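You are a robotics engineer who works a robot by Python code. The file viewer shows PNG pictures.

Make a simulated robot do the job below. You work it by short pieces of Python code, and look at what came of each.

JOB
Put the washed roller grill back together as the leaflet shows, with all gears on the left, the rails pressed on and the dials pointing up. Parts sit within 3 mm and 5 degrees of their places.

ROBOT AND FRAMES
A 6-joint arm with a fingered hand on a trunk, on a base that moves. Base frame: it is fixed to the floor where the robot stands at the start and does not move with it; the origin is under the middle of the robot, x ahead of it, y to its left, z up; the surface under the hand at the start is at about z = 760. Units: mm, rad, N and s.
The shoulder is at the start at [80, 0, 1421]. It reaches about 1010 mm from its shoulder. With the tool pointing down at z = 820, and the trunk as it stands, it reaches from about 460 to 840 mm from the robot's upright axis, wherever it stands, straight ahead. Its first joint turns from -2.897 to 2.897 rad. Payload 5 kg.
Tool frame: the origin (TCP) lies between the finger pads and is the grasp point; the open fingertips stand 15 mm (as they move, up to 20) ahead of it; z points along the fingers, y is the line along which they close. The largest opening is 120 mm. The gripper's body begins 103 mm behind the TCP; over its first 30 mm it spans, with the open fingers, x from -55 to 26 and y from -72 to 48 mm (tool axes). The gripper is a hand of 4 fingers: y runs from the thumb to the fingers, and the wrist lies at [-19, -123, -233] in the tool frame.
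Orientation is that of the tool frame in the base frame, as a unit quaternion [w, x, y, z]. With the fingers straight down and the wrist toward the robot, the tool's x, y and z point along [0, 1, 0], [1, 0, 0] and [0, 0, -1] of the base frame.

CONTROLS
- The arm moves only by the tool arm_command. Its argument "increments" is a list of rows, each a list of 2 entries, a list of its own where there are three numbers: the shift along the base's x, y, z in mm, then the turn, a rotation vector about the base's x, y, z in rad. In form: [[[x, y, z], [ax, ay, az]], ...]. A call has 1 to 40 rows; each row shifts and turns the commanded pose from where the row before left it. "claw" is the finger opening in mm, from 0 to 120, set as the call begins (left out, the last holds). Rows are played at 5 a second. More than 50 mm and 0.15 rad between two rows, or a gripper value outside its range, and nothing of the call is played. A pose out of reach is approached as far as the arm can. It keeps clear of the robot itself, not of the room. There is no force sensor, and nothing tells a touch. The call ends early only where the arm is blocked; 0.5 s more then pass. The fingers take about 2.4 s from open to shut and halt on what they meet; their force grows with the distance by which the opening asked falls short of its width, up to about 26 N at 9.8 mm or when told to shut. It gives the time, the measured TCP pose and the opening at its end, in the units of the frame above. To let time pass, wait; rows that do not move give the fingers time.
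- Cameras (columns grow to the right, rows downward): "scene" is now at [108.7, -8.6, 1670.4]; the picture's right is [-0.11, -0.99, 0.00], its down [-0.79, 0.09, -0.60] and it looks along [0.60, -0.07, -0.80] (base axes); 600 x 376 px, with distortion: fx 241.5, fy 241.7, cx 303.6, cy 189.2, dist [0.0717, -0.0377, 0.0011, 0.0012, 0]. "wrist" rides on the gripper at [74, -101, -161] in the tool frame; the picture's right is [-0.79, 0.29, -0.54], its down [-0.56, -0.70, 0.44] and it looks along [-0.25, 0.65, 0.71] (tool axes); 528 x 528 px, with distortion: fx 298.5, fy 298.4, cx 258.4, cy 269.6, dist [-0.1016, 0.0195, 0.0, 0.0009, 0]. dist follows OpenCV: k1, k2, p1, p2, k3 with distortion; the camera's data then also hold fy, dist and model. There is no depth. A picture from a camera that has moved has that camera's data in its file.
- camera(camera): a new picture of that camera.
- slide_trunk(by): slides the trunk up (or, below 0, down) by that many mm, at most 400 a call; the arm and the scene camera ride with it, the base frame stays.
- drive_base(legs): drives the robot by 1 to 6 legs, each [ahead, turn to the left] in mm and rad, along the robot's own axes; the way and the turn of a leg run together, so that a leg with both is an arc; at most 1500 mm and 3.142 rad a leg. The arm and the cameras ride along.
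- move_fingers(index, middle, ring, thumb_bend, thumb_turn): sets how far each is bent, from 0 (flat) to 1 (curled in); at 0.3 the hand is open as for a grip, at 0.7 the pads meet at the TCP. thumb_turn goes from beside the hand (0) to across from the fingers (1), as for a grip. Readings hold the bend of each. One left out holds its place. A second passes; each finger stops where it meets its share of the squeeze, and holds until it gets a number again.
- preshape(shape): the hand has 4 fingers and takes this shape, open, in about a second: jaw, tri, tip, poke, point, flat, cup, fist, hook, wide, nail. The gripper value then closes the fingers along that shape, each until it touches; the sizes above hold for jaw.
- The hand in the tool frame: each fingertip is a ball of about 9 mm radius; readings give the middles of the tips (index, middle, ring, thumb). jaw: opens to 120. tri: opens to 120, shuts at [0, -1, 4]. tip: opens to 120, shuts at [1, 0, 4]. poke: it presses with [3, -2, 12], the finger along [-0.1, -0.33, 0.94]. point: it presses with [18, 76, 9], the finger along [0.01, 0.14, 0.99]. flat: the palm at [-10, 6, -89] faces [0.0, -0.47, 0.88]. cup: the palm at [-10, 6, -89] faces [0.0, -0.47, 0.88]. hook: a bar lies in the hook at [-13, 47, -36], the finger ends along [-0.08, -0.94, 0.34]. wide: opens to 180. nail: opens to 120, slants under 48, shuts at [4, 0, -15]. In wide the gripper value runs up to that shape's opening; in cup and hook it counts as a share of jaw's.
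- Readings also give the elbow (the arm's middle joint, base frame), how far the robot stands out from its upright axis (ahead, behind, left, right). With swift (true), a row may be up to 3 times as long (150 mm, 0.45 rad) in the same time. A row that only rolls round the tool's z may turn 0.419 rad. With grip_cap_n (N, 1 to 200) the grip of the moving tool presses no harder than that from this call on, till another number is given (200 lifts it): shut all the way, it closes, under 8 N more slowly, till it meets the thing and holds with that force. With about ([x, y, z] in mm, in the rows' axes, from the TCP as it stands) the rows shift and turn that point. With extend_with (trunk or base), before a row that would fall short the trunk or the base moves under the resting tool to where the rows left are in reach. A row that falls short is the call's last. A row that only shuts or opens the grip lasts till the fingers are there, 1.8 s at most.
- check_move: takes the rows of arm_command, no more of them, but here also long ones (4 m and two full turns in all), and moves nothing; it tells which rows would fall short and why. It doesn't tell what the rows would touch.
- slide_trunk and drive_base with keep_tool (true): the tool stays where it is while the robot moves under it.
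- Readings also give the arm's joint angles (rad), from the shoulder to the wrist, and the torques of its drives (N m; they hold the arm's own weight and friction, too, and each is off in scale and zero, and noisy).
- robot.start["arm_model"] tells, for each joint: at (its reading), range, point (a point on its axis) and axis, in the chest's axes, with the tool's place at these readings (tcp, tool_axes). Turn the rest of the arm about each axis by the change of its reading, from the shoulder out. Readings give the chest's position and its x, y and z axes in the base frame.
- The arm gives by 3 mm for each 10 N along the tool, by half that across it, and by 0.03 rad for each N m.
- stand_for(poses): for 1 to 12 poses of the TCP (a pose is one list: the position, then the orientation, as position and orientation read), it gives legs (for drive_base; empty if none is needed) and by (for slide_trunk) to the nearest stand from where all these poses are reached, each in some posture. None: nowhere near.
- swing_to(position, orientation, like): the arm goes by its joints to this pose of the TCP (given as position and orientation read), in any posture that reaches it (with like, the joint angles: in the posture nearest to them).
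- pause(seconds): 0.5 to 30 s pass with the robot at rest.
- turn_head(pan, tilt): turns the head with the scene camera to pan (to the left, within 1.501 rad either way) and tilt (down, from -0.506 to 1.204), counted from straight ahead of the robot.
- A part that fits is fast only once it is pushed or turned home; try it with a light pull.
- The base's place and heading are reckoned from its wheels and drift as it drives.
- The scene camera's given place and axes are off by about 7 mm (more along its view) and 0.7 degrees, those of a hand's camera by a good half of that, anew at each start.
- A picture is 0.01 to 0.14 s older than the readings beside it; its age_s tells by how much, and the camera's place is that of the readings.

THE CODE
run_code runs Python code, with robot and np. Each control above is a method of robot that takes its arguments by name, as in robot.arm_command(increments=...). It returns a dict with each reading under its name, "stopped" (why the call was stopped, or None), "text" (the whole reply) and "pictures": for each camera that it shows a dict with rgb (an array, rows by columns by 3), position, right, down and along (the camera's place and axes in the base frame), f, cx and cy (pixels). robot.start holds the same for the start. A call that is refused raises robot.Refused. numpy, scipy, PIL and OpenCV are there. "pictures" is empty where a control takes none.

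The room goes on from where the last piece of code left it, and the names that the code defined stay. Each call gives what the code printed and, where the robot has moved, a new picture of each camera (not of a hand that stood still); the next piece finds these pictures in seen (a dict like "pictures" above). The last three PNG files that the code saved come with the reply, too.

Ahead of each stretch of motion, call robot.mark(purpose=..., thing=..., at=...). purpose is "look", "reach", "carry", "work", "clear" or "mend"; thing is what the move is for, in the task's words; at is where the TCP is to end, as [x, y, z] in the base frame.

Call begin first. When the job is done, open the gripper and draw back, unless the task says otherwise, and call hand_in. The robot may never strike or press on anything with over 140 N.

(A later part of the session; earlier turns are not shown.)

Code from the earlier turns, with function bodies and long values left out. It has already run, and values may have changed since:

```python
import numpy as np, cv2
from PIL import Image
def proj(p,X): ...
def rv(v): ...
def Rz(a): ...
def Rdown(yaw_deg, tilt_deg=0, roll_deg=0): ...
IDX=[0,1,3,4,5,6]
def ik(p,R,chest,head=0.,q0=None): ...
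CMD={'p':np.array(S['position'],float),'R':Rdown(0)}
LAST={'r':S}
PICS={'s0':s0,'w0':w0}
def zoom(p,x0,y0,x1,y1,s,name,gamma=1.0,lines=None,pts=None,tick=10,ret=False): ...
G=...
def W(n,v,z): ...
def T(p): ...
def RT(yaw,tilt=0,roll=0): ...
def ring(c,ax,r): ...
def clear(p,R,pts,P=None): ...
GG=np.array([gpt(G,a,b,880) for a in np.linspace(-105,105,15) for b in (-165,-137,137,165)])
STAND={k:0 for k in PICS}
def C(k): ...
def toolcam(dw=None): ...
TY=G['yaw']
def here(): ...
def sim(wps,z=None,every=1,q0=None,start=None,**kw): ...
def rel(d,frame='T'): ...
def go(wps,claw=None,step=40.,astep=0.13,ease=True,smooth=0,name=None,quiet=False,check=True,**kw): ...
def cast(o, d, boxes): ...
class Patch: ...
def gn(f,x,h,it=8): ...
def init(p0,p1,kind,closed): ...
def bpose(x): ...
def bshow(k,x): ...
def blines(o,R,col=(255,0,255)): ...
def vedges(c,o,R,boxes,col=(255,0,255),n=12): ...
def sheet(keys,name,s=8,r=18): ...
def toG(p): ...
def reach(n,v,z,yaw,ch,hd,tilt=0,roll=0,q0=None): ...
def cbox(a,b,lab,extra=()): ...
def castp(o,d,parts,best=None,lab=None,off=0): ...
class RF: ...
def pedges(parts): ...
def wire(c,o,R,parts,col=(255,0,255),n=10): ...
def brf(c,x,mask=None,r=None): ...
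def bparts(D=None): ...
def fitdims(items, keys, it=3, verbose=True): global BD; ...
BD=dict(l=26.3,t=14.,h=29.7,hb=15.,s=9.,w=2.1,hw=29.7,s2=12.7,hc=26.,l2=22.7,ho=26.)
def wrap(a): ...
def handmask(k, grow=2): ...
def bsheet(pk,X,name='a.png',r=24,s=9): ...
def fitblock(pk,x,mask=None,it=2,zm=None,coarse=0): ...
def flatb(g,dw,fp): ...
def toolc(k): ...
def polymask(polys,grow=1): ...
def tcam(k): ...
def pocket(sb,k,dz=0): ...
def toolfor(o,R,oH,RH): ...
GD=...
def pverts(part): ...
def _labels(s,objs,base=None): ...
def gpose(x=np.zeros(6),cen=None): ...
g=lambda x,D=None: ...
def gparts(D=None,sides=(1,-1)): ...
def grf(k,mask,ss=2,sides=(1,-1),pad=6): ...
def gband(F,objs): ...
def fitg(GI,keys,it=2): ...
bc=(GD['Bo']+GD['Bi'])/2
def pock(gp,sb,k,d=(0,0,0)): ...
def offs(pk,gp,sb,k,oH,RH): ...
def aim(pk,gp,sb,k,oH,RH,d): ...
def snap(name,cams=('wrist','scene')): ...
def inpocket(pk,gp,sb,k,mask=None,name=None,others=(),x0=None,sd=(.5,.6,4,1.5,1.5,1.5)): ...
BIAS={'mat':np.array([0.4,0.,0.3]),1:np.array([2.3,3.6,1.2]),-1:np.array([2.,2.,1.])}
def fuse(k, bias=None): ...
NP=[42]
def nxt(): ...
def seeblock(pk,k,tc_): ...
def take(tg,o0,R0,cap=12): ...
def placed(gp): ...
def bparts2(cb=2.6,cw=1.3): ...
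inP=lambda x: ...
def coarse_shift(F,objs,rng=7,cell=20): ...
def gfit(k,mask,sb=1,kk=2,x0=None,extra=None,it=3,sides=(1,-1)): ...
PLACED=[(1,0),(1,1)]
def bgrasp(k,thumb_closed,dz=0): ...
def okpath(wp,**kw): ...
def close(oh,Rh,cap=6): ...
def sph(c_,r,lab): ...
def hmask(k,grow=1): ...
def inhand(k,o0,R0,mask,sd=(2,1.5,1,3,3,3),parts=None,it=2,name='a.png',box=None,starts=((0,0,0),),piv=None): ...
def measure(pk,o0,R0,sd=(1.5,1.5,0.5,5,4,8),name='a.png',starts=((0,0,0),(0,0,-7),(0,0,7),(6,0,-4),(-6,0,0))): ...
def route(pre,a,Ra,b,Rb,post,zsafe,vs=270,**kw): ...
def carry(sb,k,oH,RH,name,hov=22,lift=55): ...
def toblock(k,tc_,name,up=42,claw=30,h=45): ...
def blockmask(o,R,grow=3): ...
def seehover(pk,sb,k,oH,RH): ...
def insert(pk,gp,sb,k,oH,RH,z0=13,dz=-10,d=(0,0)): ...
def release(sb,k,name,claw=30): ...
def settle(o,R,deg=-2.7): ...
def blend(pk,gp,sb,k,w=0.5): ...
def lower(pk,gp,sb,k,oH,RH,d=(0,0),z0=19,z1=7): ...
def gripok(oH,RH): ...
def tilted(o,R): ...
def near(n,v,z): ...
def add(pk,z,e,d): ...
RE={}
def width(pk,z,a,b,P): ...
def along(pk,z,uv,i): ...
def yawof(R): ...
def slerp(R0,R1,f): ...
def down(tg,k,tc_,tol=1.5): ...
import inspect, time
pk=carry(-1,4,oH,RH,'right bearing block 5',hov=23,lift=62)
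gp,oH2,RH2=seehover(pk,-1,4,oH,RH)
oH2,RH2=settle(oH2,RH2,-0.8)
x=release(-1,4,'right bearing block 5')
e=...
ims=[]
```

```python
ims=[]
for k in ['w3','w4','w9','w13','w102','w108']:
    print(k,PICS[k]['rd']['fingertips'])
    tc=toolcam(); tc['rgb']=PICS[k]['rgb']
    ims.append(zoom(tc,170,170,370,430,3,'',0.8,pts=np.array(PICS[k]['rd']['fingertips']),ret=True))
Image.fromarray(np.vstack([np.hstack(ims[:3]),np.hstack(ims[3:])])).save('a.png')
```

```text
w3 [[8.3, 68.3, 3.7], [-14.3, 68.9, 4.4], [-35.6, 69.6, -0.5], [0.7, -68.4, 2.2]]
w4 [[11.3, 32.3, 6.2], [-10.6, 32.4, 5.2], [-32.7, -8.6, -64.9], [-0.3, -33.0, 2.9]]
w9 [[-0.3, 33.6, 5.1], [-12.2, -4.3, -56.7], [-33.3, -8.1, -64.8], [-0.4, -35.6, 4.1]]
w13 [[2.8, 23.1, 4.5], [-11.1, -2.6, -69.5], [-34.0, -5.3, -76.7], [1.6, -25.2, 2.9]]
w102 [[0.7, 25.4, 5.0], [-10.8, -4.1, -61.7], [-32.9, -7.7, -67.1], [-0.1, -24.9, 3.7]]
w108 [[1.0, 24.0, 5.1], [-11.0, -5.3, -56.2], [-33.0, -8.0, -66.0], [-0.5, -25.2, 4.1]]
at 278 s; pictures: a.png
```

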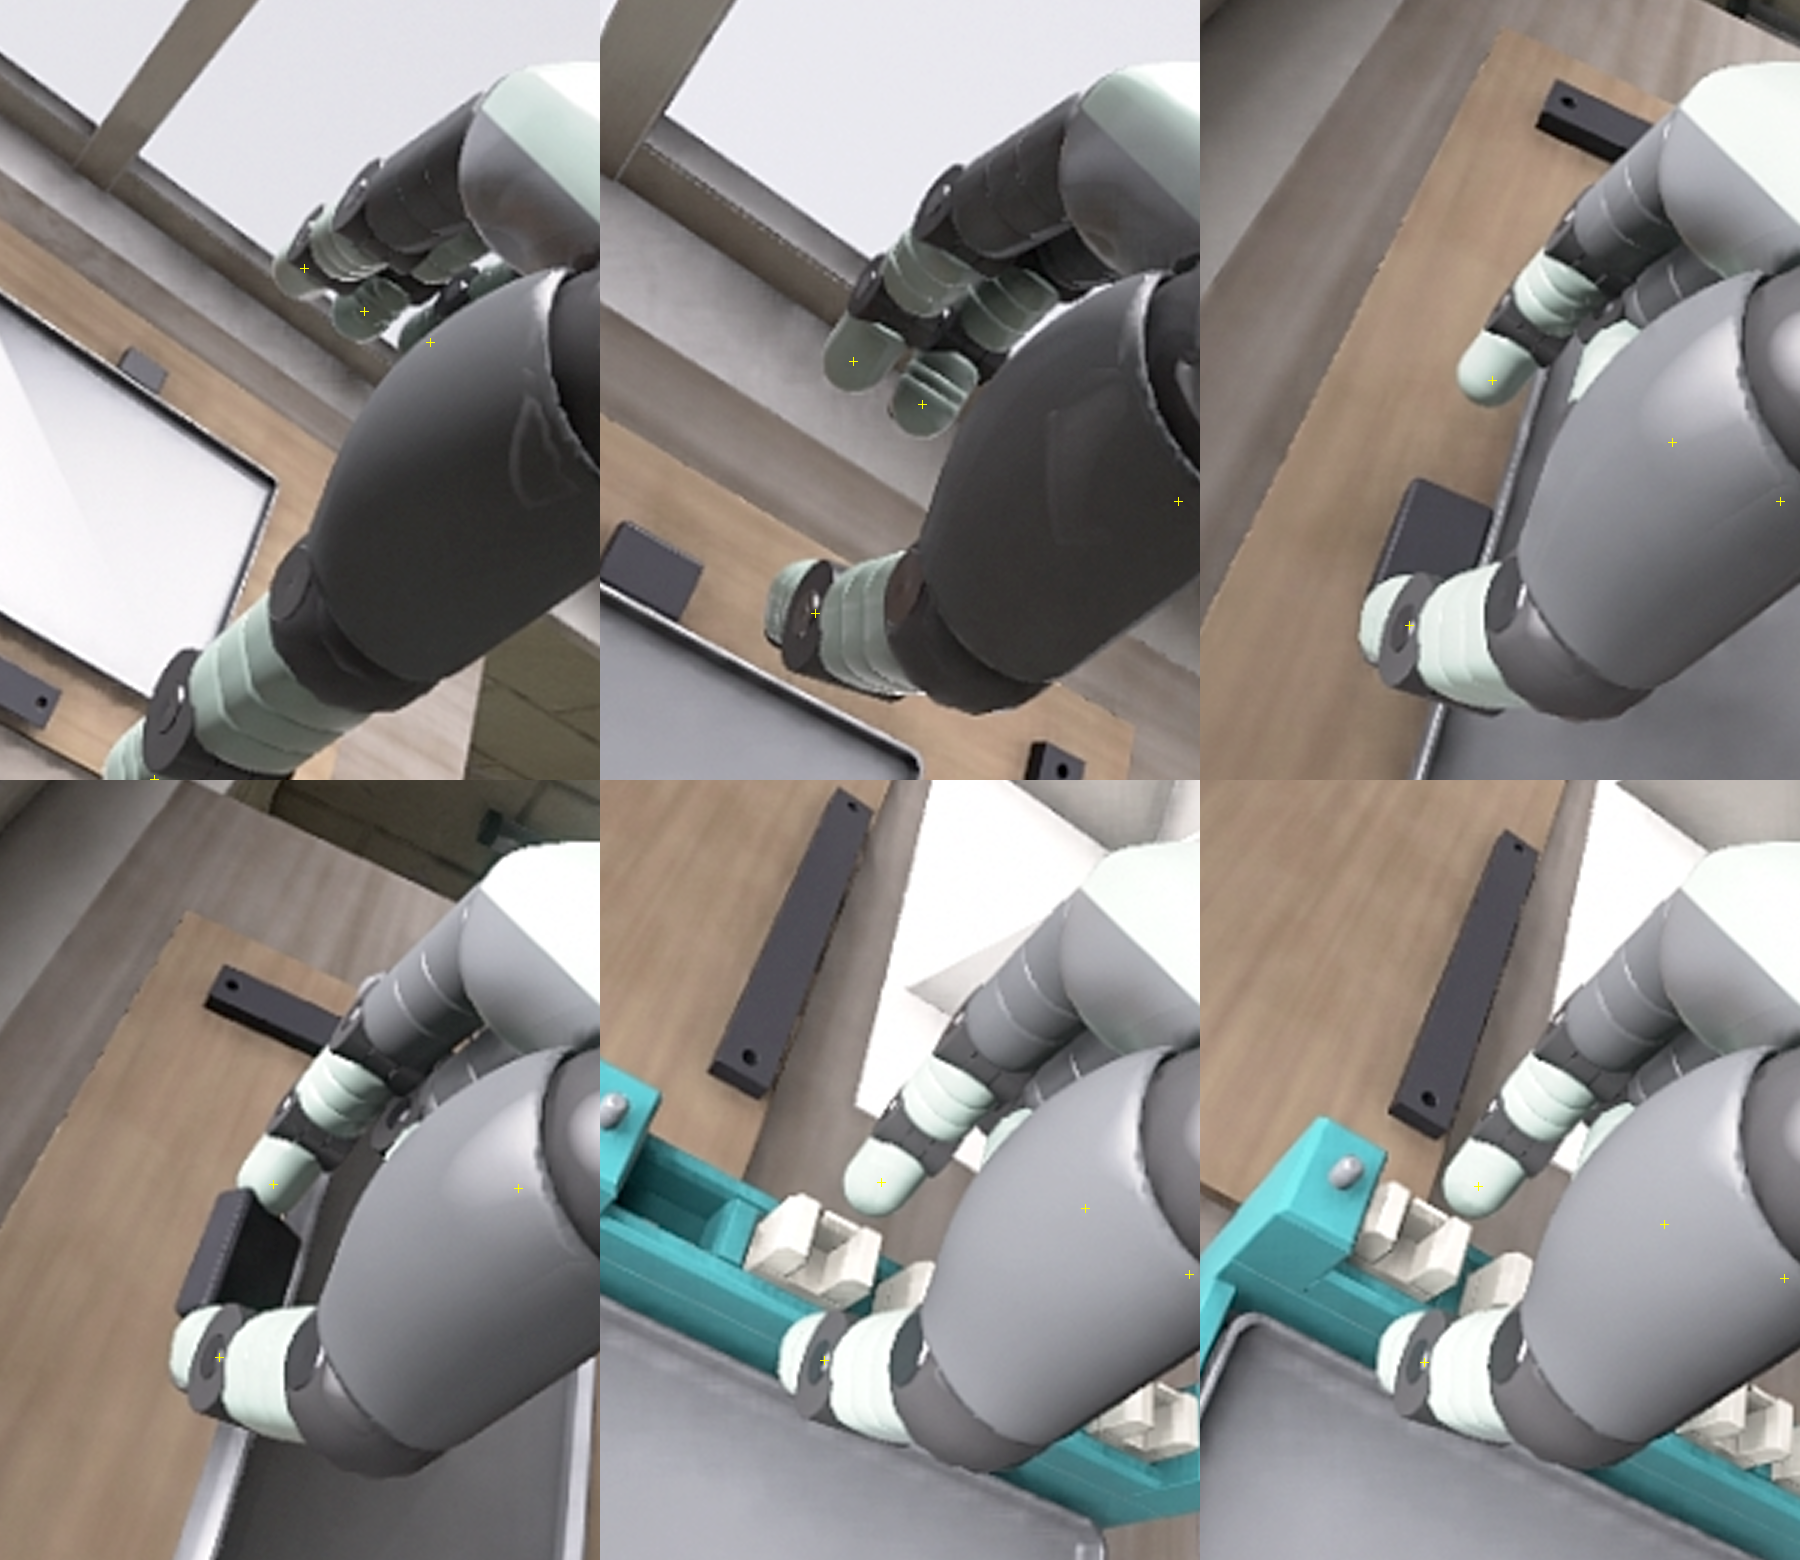

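```python
print(GD,BD,G,BIAS,bc)
E=np.array([RE[(i,s)] for i in range(5) for s in 'LR'])
for k in PICS:
    if k[0]=='w' and STAND.get(k)==4:
        c=C(k); d=(E-c['position'])@c['along']; u=proj(c,E); vis=(d>50)&(u>5).all(1)&(u<523).all(1)
        if vis.sum()>3: print(k,vis.astype(int),np.linalg.norm(E-c['position'],axis=1).round()[[0,1]])
```

```text
{'A': np.float64(104.75657142513998), 'Bo': np.float64(165.14438706604832), 'Bi': np.float64(137.08029332962244), 'PL': np.float64(18.825948134719937), 'zp': np.float64(16.22228795375432), 'zf': np.float64(-16.145566811869244), 'zd': -42.2, 'z0': np.float64(-94.03975840524885), 'pitch': 36.0, 'pa': np.float64(27.189117708233635), 'pb': np.float64(15.18669318434964), 'cx': np.float64(1.4425752184832532), 'cz': np.float64(2.282724919830957), 'px': np.float64(1.1213024279599866), 'pz': np.float64(2.7699194928743087), 'zpin': np.float64(24.166179352781885), 'rp': np.float64(2.7733374768763794), 'zv': np.float64(-0.2150222108077232), 'bw': 7.0, 'zb': -29.0, 'zt': np.float64(-30.27482956258049)} {'l': np.float64(26.30012686051944), 't': np.float64(13.633931387663726), 'h': np.float64(29.351424905106263), 'hb': np.float64(15.3958095026596), 's': np.float64(8.980837793093073), 'w': np.float64(1.8072152024903891), 'hw': np.float64(29.631971348992543), 's2': np.float64(12.556798831949072), 'hc': np.float64(26.053343996963708), 'l2': np.float64(22.5210966018756), 'ho': np.float64(25.95848722056613)} {'gx': np.float64(687.2561878521593), 'gy': np.float64(-133.22942647890207), 'yaw': np.float64(-0.24313682167208261), 'z0': np.float64(767.3550503087511), 'A': np.float64(104.12411603586861), 'Bo': np.float64(164.480384276306), 'Bi': np.float64(137.29278441146263), 'PL': np.float64(17.896798508877193), 'zp': np.float64(877.214004902267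), 'zpin': np.float64(884.6379745981158), 'zd': np.float64(819.4498152819694), 'zw': np.float64(862.2566792368707), 'pitch': np.float64(35.99107043828612), 'pa': np.float64(28.94356985158366), 'pb': np.float64(15.324147421475434)} {'mat': array([-0.5,  2.5,  2. ]), 1: array([1.9, 0.4, 1.8]), -1: array([0.4, 0.4, 1.9])} 151.11234019783538
w33 [1 1 1 1 1 1 1 1 1 1] [468. 371.]
w34 [1 1 1 1 1 1 1 1 1 1] [410. 290.]
w35 [1 1 1 1 1 1 1 1 1 1] [389. 259.]
w43 [1 1 1 1 1 1 1 1 1 1] [394. 308.]
w44 [1 1 1 1 1 1 1 1 1 1] [370. 276.]
w60 [1 1 1 1 1 1 1 1 1 1] [519. 341.]
w61 [1 1 1 1 1 1 1 1 1 1] [501. 314.]
w62 [1 1 1 1 1 1 1 1 1 1] [502. 314.]
w66 [0 0 0 1 0 1 0 1 0 1] [359. 231.]
w67 [0 0 0 1 0 1 0 1 0 1] [335. 186.]
w68 [0 0 0 1 0 1 0 1 0 1] [336. 187.]
w72 [1 1 1 1 1 1 1 1 1 1] [342. 508.]
w73 [1 1 1 1 1 1 1 1 1 1] [310. 486.]
w74 [1 1 1 1 1 1 1 1 1 1] [311. 487.]
w79 [0 1 0 1 0 1 0 1 0 1] [315. 249.]
w80 [0 1 0 1 0 1 0 1 0 1] [289. 207.]
w81 [0 1 0 1 0 1 0 1 0 1] [290. 209.]
w85 [1 1 1 1 1 1 1 1 1 1] [300. 439.]
w86 [1 1 1 1 1 1 1 1 1 1] [268. 417.]
w87 [1 1 1 1 1 1 1 1 1 1] [268. 417.]
w91 [0 1 0 1 0 1 0 1 0 1] [256. 384.]
w92 [0 1 0 1 0 1 0 1 0 1] [217. 358.]
w93 [0 1 0 1 0 1 0 1 0 1] [217. 358.]
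w97 [1 1 1 1 1 1 1 1 1 1] [509. 273.]
w98 [1 1 1 1 1 1 1 1 1 1] [487. 235.]
w99 [1 1 1 1 1 1 1 1 1 1] [489. 236.]
w103 [1 0 1 0 1 0 1 0 1 0] [227. 353.]
w104 [1 0 1 0 1 0 1 0 1 0] [186. 328.]
w105 [1 0 1 0 1 0 1 0 1 0] [186. 328.]
at 278 s; pictures: none, as the robot has not moved
```

```python
L=[[RE[(i,'L')],RE[(i,'R')]] for i in range(5)]
Image.fromarray(np.vstack([np.hstack([zoom(C(k),0,0,528,528,1.5,'',0.8,pts=E,ret=True) for k in ks]) for ks in (('w86','w98'),('w104','w67'))])).save('a.png')
```

```text
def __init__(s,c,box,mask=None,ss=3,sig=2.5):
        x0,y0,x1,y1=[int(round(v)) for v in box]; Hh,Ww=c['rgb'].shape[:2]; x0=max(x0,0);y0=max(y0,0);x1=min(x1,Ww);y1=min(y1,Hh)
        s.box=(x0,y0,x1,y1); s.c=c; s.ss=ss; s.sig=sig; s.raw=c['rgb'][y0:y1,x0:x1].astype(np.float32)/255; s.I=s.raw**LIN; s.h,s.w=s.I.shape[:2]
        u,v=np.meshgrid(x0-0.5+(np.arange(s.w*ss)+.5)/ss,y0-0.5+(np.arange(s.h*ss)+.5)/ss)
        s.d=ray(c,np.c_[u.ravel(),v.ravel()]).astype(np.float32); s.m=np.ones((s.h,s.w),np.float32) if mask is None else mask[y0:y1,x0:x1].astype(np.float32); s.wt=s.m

at 278 s; pictures: a.png
```

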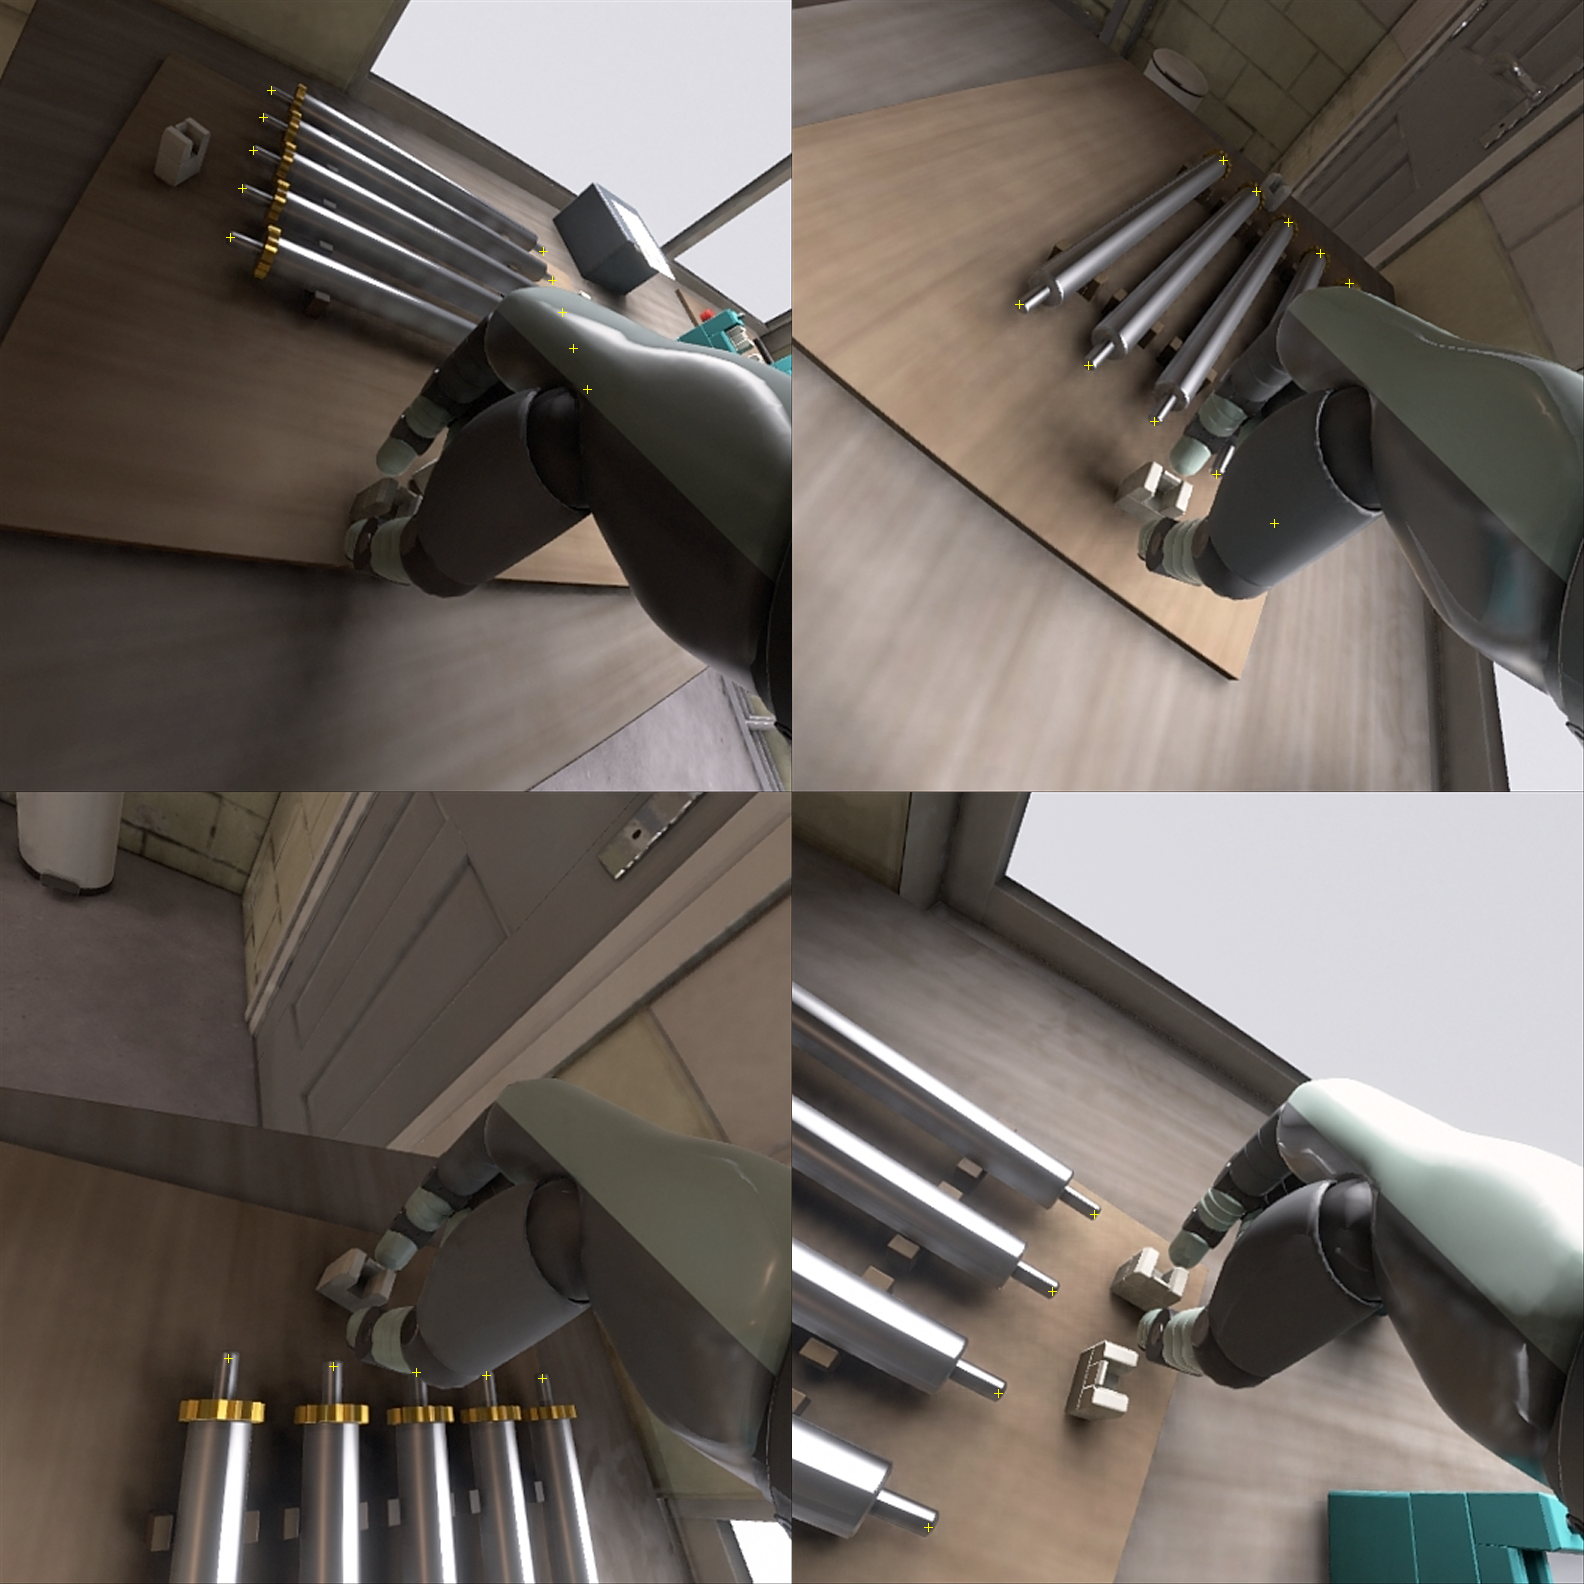

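```python
def cyl(x0,x1,r,lab,caps,n=16,bands=1):
    t=(np.arange(n)+.5)*2*np.pi/n; N=np.r_[np.c_[0*t,np.cos(t),np.sin(t)],[[-1,0,0],[1,0,0]]]
    return N.astype(np.float32),np.r_[np.full(n,r*0.994),-x0,x1].astype(np.float32),np.r_[lab+(np.arange(n)*bands//n),caps].astype(int)
RL={'L':305.5,'rb':10.75,'rs':3.5,'ls':20.,'g0':18.,'g1':25.,'rg':15.3}
def rparts(D=None,end=0):
    D=D or RL; h=D['L']/2; P=[cyl(-h+D['ls'],h-D['g1'],D['rb'],1,[2,2])]
    if end<=0: P.append(cyl(-h,-h+D['ls'],D['rs'],3,[4,4]))
    if end>=0: P+=[cyl(h-D['g1'],h-D['g0'],D['rg'],5,[6,6]),cyl(h-D['g0'],h,D['rs'],3,[4,4])]
    return P
def rwire(c,o,R,D=None,col=(255,0,255)):
    D=D or RL; h=D['L']/2; a=R[:,0]; L=[]
    for x0,x1,r in((-h,-h+D['ls'],D['rs']),(-h+D['ls'],h-D['g1'],D['rb']),(h-D['g1'],h-D['g0'],D['rg']),(h-D['g0'],h,D['rs'])):
        w=c['position']-o; w=w-a*(a@w); d=np.linalg.norm(w); w/=d; u=np.cross(a,w); s=r/d
        for sg in(-1,1): e=r*(s*w+sg*np.sqrt(1-s*s)*u); L.append((np.linspace(o+a*x0+e,o+a*x1+e,6),col))
        L+=[(ring(o+a*x0,a,r),col),(ring(o+a*x1,a,r),col)]
    return L
RK0=np.mean([RE[(i,s)] for i in range(5) for s in 'LR'],0); a_=np.mean([RE[(i,'L')]-RE[(i,'R')] for i in range(5)],0); RKyaw=np.arctan2(a_[1],a_[0])
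def rack(i,x=np.zeros(5)):
    R=Rz(RKyaw+np.radians(x[3])); return RK0+R@np.array([x[0],x[1]-(i-2)*(44+x[4]),x[2]]),R
ims=[]
for k,box in(('w104',(100,350,400,528)),('w67',(0,220,300,398)),('w98',(120,90,420,268)),('w86',(100,40,400,218))):
    c=C(k); ims.append(zoom(c,*box,3,'',0.7,lines=sum([rwire(c,*rack(i)) for i in range(5)],[]),ret=True))
Image.fromarray(np.vstack([np.hstack(ims[:2]),np.hstack(ims[2:])])).save('a.png')
```

```text
at 278 s; pictures: a.png
```

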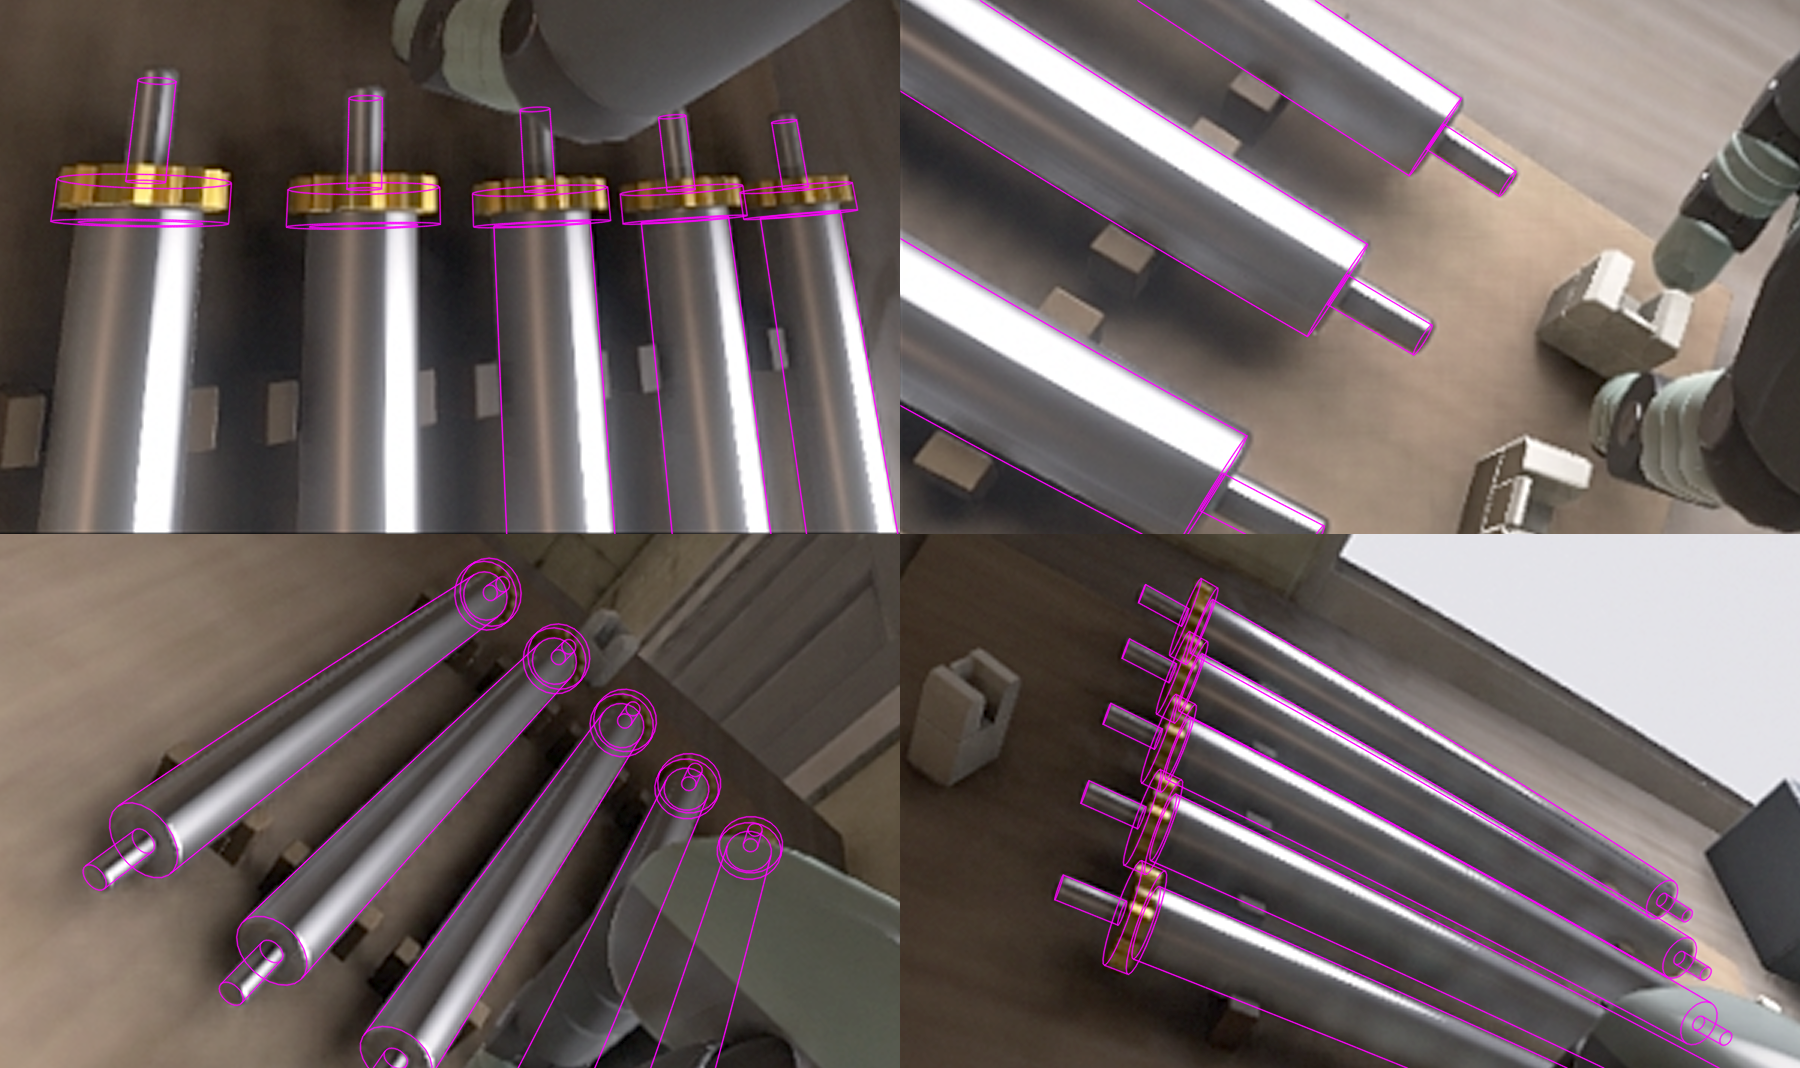

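```python
t0=time.time()
RL.update(g0=17.5,g1=23.8)
keys=list(RL); KS=['w104','w67','w98','w86','w85','w73','w92','w80']
def endmask(c,poses,rad=1.0,ends=(-1,1)):
    M=np.zeros((528,528),np.uint8)
    for o,R in poses:
        for e in ends:
            P=np.vstack([ring(o+R[:,0]*e*x,R[:,0],20) for x in(110,158)])
            if ((P-c['position'])@c['along']).min()<60: continue
            u=proj(c,P)
            if np.abs(u-264).max()<420: cv2.fillConvexPoly(M,cv2.convexHull(np.round(u).astype(np.int32)),1)
    return M>0
FS={}
for k in KS:
    c=C(k); M=endmask(c,[rack(i) for i in range(5)])&handmask(k,6); yy,xx=np.nonzero(M)
    FS[k]=RF(c,[xx.min(),yy.min(),xx.max()+1,yy.max()+1],M,ss=2,sig=2.5); print(k,FS[k].box)
def robjs(xg,xp):
    D={q:RL[q]+xg[5+j] for j,q in enumerate(keys)}; P=rparts(D); Q=rv(np.radians(xp[3:])); out=[]
    for i in range(5):
        o,R=rack(i,xg[:5]); out.append((RK0+Q@(o-RK0)+xp[:3],Q@R,P,10*i))
    return out
xg=np.zeros(12); XP={k:np.zeros(6) for k in KS}
F=FS['w86']; F.band(robjs(xg,XP['w86']),r=3); t1=time.time(); r=F.res(robjs(xg,XP['w86'])); print(len(r),time.time()-t1,time.time()-t0)
```

```text
w104 (102, 359, 397, 465)
w67 (0, 223, 226, 528)
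w98 (125, 91, 386, 333)
w86 (139, 40, 382, 200)
w85 (126, 75, 353, 228)
w73 (328, 163, 376, 200)
w92 (0, 56, 325, 254)
w80 (10, 49, 185, 322)
16059 0.21158432960510254 1.107224941253662
at 278 s; pictures: none, as the robot has not moved
```

```python
KS=['w104','w67','w98','w86','w85','w92','w80']
hg=np.array([.3,.3,.3,.1,.15,.5,.25,.2,.3,.3,.3,.3]); hp=np.array([.3,.3,.3,.08,.08,.08]); sp=np.array([1.2,1.2,1.2,.15,.15,.15])
def rstep(r_=3,newJ=True,JJ={}):
    global xg
    n=12+6*len(KS); A=np.zeros((n,n)); b=np.zeros(n); cost=0
    for j,k in enumerate(KS):
        F=FS[k]; f=lambda x:F.res(robjs(x[:12],x[12:]),sc=0.04)*0.3; x=np.r_[xg,XP[k]]; h=np.r_[hg,hp]
        if newJ:
            F.band(robjs(xg,XP[k]),r=r_); JJ[k]=np.array([(f(x+np.eye(18)[i]*h[i])-f(x-np.eye(18)[i]*h[i]))/2/h[i] for i in range(18)]).T
        r=f(x); J=JJ[k]; ix=np.r_[0:12,12+6*j:18+6*j]; A[np.ix_(ix,ix)]+=J.T@J; b[ix]+=J.T@r; cost+=r@r
        A[ix[12:],ix[12:]]+=1/sp**2; b[ix[12:]]+=XP[k]/sp**2
    d=-np.linalg.solve(A+1e-3*np.eye(n),b); xg=xg+d[:12]
    for j,k in enumerate(KS): XP[k]=XP[k]+d[12+6*j:18+6*j]
    print(round(cost),xg.round(2))
t0=time.time(); rstep(4)
for _ in range(6): rstep(newJ=False)
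print(time.time()-t0,{k:XP[k].round(1) for k in KS})
```

```text
23897 [-0.03  0.26 -0.08  0.04 -0.17 -0.42 -0.35  0.07 -0.13 -0.2  -0.4  -0.61]
20004 [ 0.    0.44 -0.01  0.07 -0.24 -0.78 -0.39  0.08 -0.2  -0.2  -0.49 -0.9 ]
19974 [ 0.04  0.58  0.07  0.09 -0.31 -1.07 -0.42  0.08 -0.24 -0.24 -0.59 -1.28]
20390 [ 0.09  0.78  0.16  0.11 -0.37 -1.33 -0.45  0.09 -0.3  -0.29 -0.76 -1.95]
21133 [ 0.16  1.02  0.26  0.14 -0.45 -1.54 -0.51  0.1  -0.35 -0.35 -0.99 -2.9 ]
22132 [ 0.24  1.28  0.36  0.18 -0.52 -1.77 -0.58  0.09 -0.39 -0.42 -1.29 -3.91]
23279 [ 0.28  1.59  0.44  0.23 -0.61 -2.03 -0.67  0.09 -0.43 -0.6  -1.71 -4.89]
59.00705671310425 {'w104': array([ 0.7,  1.5,  1.5,  0.1,  0.1, -0.1]), 'w67': array([ 1. , -1.4,  2. ,  0.1,  0.4, -0.2]), 'w98': array([-0. , -2.4,  0.4, -0.2,  0.2, -0.3]), 'w86': array([-0.2,  0.4, -0.6,  0.1, -0.2,  0.4]), 'w85': array([-0.5, -0. , -2.9,  0.1, -0.4,  0.3]), 'w92': array([-1.2,  0.5, -0.9, -0.4,  0. ,  0.2]), 'w80': array([ 0.3, -3. ,  0.6, -0.1, -0.5, -0.6])}
at 278 s; pictures: none, as the robot has not moved
```

```python
xg=np.array([0,.4,0,.07,-.1,-.5,-.3,.08,-.2,-.2,-.45,-.5]); XP={k:XP[k]*0.4 for k in KS}
t0=time.time(); rstep(3); rstep(3); print(time.time()-t0,{k:XP[k].round(1) for k in KS})
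```

```text
19216 [-0.06  0.41 -0.2   0.07 -0.15 -0.64 -0.34  0.17 -0.04 -0.34 -0.59 -0.8 ]
17022 [-0.02  0.42 -0.26  0.07 -0.17 -0.83 -0.43  0.16 -0.14 -0.12 -0.5  -0.69]
131.65833497047424 {'w104': array([ 0.1,  1.2,  0.8,  0.1,  0. , -0. ]), 'w67': array([ 0.4, -0.5,  0.1, -0.1,  0.2,  0. ]), 'w98': array([-0. , -0.3, -0. , -0.1,  0.1, -0.1]), 'w86': array([-0.3,  0.7,  0.2,  0.2, -0.1,  0.1]), 'w85': array([-0.3,  0.5, -0.1,  0.2, -0.4,  0.1]), 'w92': array([-0.7,  0.1,  0.4,  0. , -0.1,  0. ]), 'w80': array([-0.1, -2. ,  0.8,  0.1, -0.1, -0.3])}
at 278 s; pictures: none, as the robot has not moved
```

```python
rstep(2); rstep(2); print({k:XP[k].round(1) for k in KS})
D={q:RL[q]+xg[5+j] for j,q in enumerate(keys)}; print(D)
ims=[]
for k,box in(('w104',(100,350,280,456)),('w67',(80,230,260,336)),('w98',(125,160,305,266)),('w86',(130,60,310,166)),('w86',(260,110,440,216)),('w85',(200,100,380,206))):
    c=C(k); ims.append(zoom(c,*box,5,'',0.7,lines=sum([rwire(c,o,R,D) for o,R,_,_ in robjs(xg,XP[k])],[]),ret=True))
Image.fromarray(np.vstack([np.hstack(ims[:2]),np.hstack(ims[2:4]),np.hstack(ims[4:])])).save('a.png')
```

```text
14018 [ 0.04  0.53 -0.06  0.06 -0.17 -1.   -0.49  0.16 -0.31 -0.12 -0.51 -0.75]
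13895 [ 0.11  0.65  0.21  0.04 -0.18 -1.2  -0.53  0.17 -0.47 -0.07 -0.49 -0.8 ]
{'w104': array([ 0.2,  1.3,  0.6,  0.1,  0. , -0.1]), 'w67': array([ 0.7, -0.6, -0.2, -0.1,  0.1,  0. ]), 'w98': array([ 0.1, -0.3, -0.5, -0.2,  0.1, -0.1]), 'w86': array([-0.3,  0.9,  0. ,  0.3, -0.1,  0.2]), 'w85': array([ 0. ,  0.4, -0.6,  0.2, -0.4,  0.1]), 'w92': array([-0.6, -0. ,  0.2,  0.1, -0.1,  0.1]), 'w80': array([-0.3, -2.1,  0.8,  0.2, -0.1, -0.1])}
{'L': np.float64(304.30484682532204), 'rb': np.float64(10.217873436714207), 'rs': np.float64(3.6733190699810603), 'ls': np.float64(19.52752435375441), 'g0': np.float64(17.430984095385984), 'g1': np.float64(23.30944975325209), 'rg': np.float64(14.504164991632692)}
at 278 s; pictures: a.png
```

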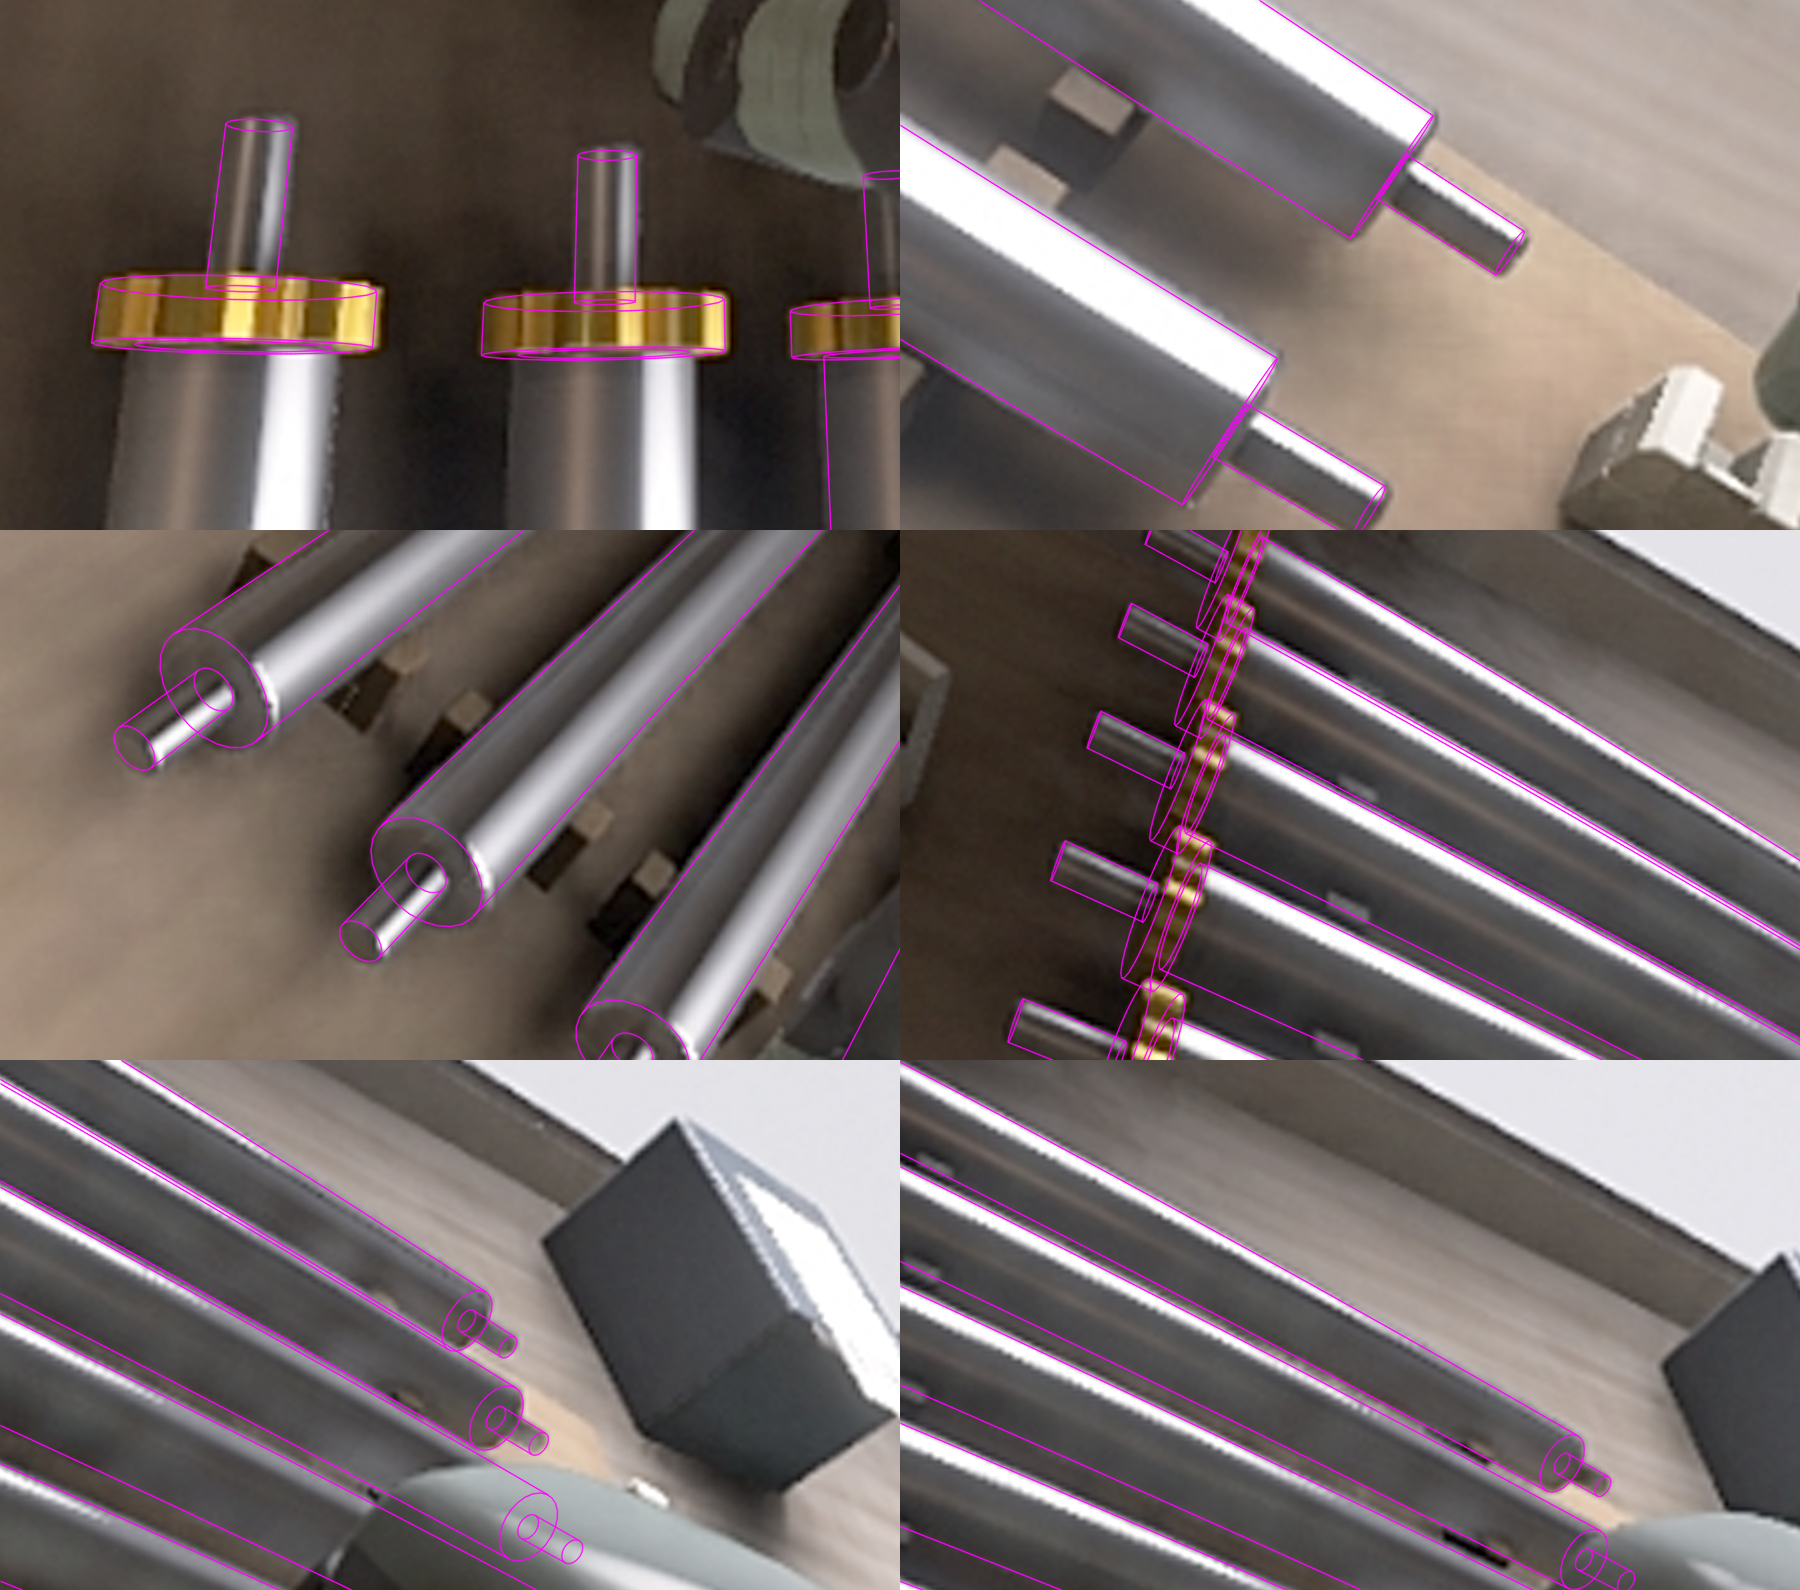

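```python
RL.update(L=305.,rb=10.4,rs=3.6,ls=19.7,g0=17.5,g1=23.5,rg=14.7); XK=np.array([0.1,0.6,0.1,0.05,-0.1])
OHR=np.array([0,2.,5.8]); RYAW=np.degrees(RKyaw+np.radians(XK[3])-np.pi/2-TY); print(RYAW,T(CMD['p']),np.degrees(yawof(CMD['R'])-TY))
def pickpose(i,dz=0,tilt=5):
    o,_=rack(i,XK); R=RT(RYAW,tilt); return o-R@OHR+[0,0,dz]-BIAS['mat'],R
def seat(gp,k,d=(0,0,0)):
    o,R=gp; return o+R@(np.array([(k-2)*36.,0,5.6])+d),R@Rz(np.pi/2)
c_,h_=here(); q=np.array(LAST['r']['joint angles'])
for i in range(5):
    for dz in (0,140):
        p,R=pickpose(i,dz); q,e,pts=ik(p,R,c_,h_,q); print('pick',i,dz,T(p).round(0),round(e,1),q[IDX].round(2),'elbow',T(pts[3]).round())
for k in range(5):
    for tilt in(10,20,30):
        R=Rdown(np.degrees(G['yaw']),tilt); p=seat(gpose(),k)[0]-R@OHR; q,e,pts=ik(p,R,c_,h_,q); print('place',k,tilt,T(p).round(0),round(e,1),q[IDX].round(2),'elbow',T(pts[3]).round(),clear(p,R,pts).min().round(),clear(p,R,pts,GG).round())
```

```text
-10.615820802451838 [ 759.41 -112.84  877.74] -78.17112055081851
pick 0 0 [751. 557. 791.] 0.0 [-0.43  0.05  1.66 -0.43 -1.11  0.66] elbow [ 293.  430. 1003.]
pick 0 140 [751. 557. 931.] 0.0 [-0.43  0.13  1.99 -0.38 -1.48  0.5 ] elbow [ 322.  442. 1009.]
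pick 1 0 [795. 549. 791.] 0.0 [-0.38  0.14  1.55 -0.4  -1.07  0.61] elbow [ 329.  440. 1010.]
pick 1 140 [795. 549. 931.] 0.0 [-0.38  0.21  1.88 -0.35 -1.44  0.46] elbow [ 355.  449. 1018.]
pick 2 0 [838. 541. 791.] 0.0 [-0.33  0.24  1.42 -0.38 -1.02  0.58] elbow [ 367.  447. 1022.]
pick 2 140 [838. 541. 931.] 0.0 [-0.33  0.3   1.75 -0.32 -1.39  0.44] elbow [ 389.  453. 1030.]
pick 3 0 [881. 533. 791.] 0.0 [-0.29  0.35  1.26 -0.36 -0.96  0.55] elbow [ 407.  452. 1038.]
pick 3 140 [881. 533. 931.] 0.0 [-0.29  0.39  1.61 -0.3  -1.33  0.42] elbow [ 423.  456. 1046.]
pick 4 0 [924. 525. 791.] 0.0 [-0.26  0.47  1.08 -0.35 -0.88  0.54] elbow [ 450.  456. 1061.]
pick 4 140 [924. 525. 931.] 0.0 [-0.26  0.49  1.45 -0.29 -1.26  0.4 ] elbow [ 458.  457. 1066.]
place 0 10 [624.  36. 873.] 0.0 [ 1.02  0.19  1.69  0.69 -1.43 -0.99] elbow [ 295.  308. 1015.] 228.0 [283. 221. 209. 153.  91. 145.]
place 0 20 [623.  36. 873.] 0.0 [ 1.09  0.14  1.66  0.89 -1.34 -1.12] elbow [ 280.  322. 1010.] 229.0 [299. 236. 217. 150.  89. 143.]
place 0 30 [622.  36. 872.] 0.0 [ 1.15  0.1   1.6   1.1  -1.27 -1.29] elbow [ 269.  333. 1007.] 231.0 [311. 248. 218. 149.  86. 143.]
place 1 10 [660.  36. 873.] 0.0 [ 0.95  0.23  1.63  0.67 -1.38 -0.95] elbow [ 312.  297. 1021.] 226.0 [268. 203. 190. 141.  91. 128.]
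place 1 20 [659.  36. 873.] 0.0 [ 1.02  0.18  1.61  0.86 -1.27 -1.08] elbow [ 294.  311. 1014.] 227.0 [285. 218. 196. 134.  87. 120.]
place 1 30 [658.  36. 872.] 0.0 [ 1.07  0.14  1.55  1.08 -1.2  -1.26] elbow [ 281.  322. 1010.] 227.0 [298. 230. 192. 128.  82. 115.]
place 2 10 [696.  36. 873.] 0.0 [ 0.89  0.28  1.56  0.64 -1.32 -0.91] elbow [ 330.  286. 1028.] 224.0 [252. 185. 173. 136.  91. 118.]
place 2 20 [695.  36. 873.] 0.0 [ 0.95  0.23  1.55  0.84 -1.21 -1.05] elbow [ 310.  300. 1020.] 225.0 [269. 199. 176. 123.  88. 103.]
place 2 30 [694.  36. 872.] 0.0 [ 1.    0.18  1.49  1.06 -1.13 -1.24] elbow [ 296.  311. 1014.] 226.0 [283. 211. 169. 111.  83.  92.]
place 3 10 [732.  36. 873.] 0.0 [ 0.83  0.34  1.47  0.62 -1.27 -0.88] elbow [ 351.  275. 1037.] 222.0 [237. 169. 159. 136.  91. 115.]
place 3 20 [731.  36. 873.] 0.0 [ 0.89  0.28  1.47  0.82 -1.16 -1.03] elbow [ 329.  288. 1027.] 223.0 [253. 180. 159. 119.  87.  94.]
place 3 30 [730.  36. 872.] 0.0 [ 0.94  0.23  1.43  1.05 -1.06 -1.22] elbow [ 313.  298. 1021.] 224.0 [267. 191. 151. 102.  82.  76.]
place 4 10 [768.  36. 873.] 0.0 [ 0.78  0.4   1.38  0.6  -1.21 -0.86] elbow [ 373.  264. 1049.] 221.0 [223. 155. 149. 136.  92. 115.]
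place 4 20 [767.  36. 873.] 0.0 [ 0.83  0.34  1.39  0.8  -1.1  -1.01] elbow [ 350.  277. 1036.] 221.0 [237. 163. 144. 119.  88.  94.]
place 4 30 [766.  36. 872.] 0.0 [ 0.88  0.29  1.35  1.04 -1.   -1.21] elbow [ 333.  286. 1029.] 222.0 [250. 172. 137. 100.  83.  71.]
at 278 s; pictures: none, as the robot has not moved
```

```python
robot.mark(purpose='clear',thing='right bearing block 5',at=rel([0,0,50]).tolist())
go([(rel([0,0,14]),None),(rel([0,4,50]),None)],step=25,quiet=True)
p,R=pickpose(0); robot.mark(purpose='reach',thing='roller 1',at=p.tolist())
r=robot.preshape(shape='tri'); LAST['r']=r; print(r['fingertips'],r['stopped'])
a=CMD['p']; A,B=T(a),T(p); R0=CMD['R']
wp=[(W(A[0]-10,A[1]+200,945),slerp(R0,R,0.33)),(W(750,300,935),slerp(R0,R,0.7)),(W(B[0],B[1]-60,880),slerp(R0,R,0.97)),(p+[0,0,55],R),(p+[0,0,36],R)]
sim(wp,step=45,astep=0.14,smooth=1); n=nxt(); go(wp,claw=25,step=45,astep=0.14,smooth=1,name=n,grip_cap_n=16); pk='w'+n; print(pk,LAST['r']['fingertips'])
c=C(pk); zoom(c,0,60,528,528,2.5,'a.png',0.7,lines=sum([rwire(c,*rack(i,XK)) for i in range(5)],[]))
```

```text
[[10.9, 66.0, 5.2], [-12.8, 63.9, 4.4], [-33.0, -8.0, -66.0], [1.0, -68.1, 3.2]] None
18 rows; max err 0.0 leaf 161 grill 92 elbow z 1002 qmin [-0.43  0.04  1.23 -0.53 -1.52  0.43] qmax [ 0.6   0.62  2.04 -0.32 -1.2   0.91] end [-0.43  0.06  1.76 -0.41 -1.2   0.61]
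t 284.5 pos [865.4 363.9 827.4] err [1.88 4.45 0.14] aerr deg [ 0.01  0.35 -0.04] w 26.8 stop None
  q [-0.442, 0.065, 0.0, 1.754, -0.412, -1.213, 0.62] tq [1.18, 14.51, -0.42, 9.47, -0.63, 1.17, 0.3] chest [252.6, 359.2, 1407.7] elbow [394.1, 348.1, 1002.4]
w109 [[11.0, 22.2, 5.3], [-11.2, 20.7, 3.5], [-33.0, -8.0, -66.0], [0.4, -23.2, 3.4]]
at 285 s; pictures: scene, wrist, a.png
```

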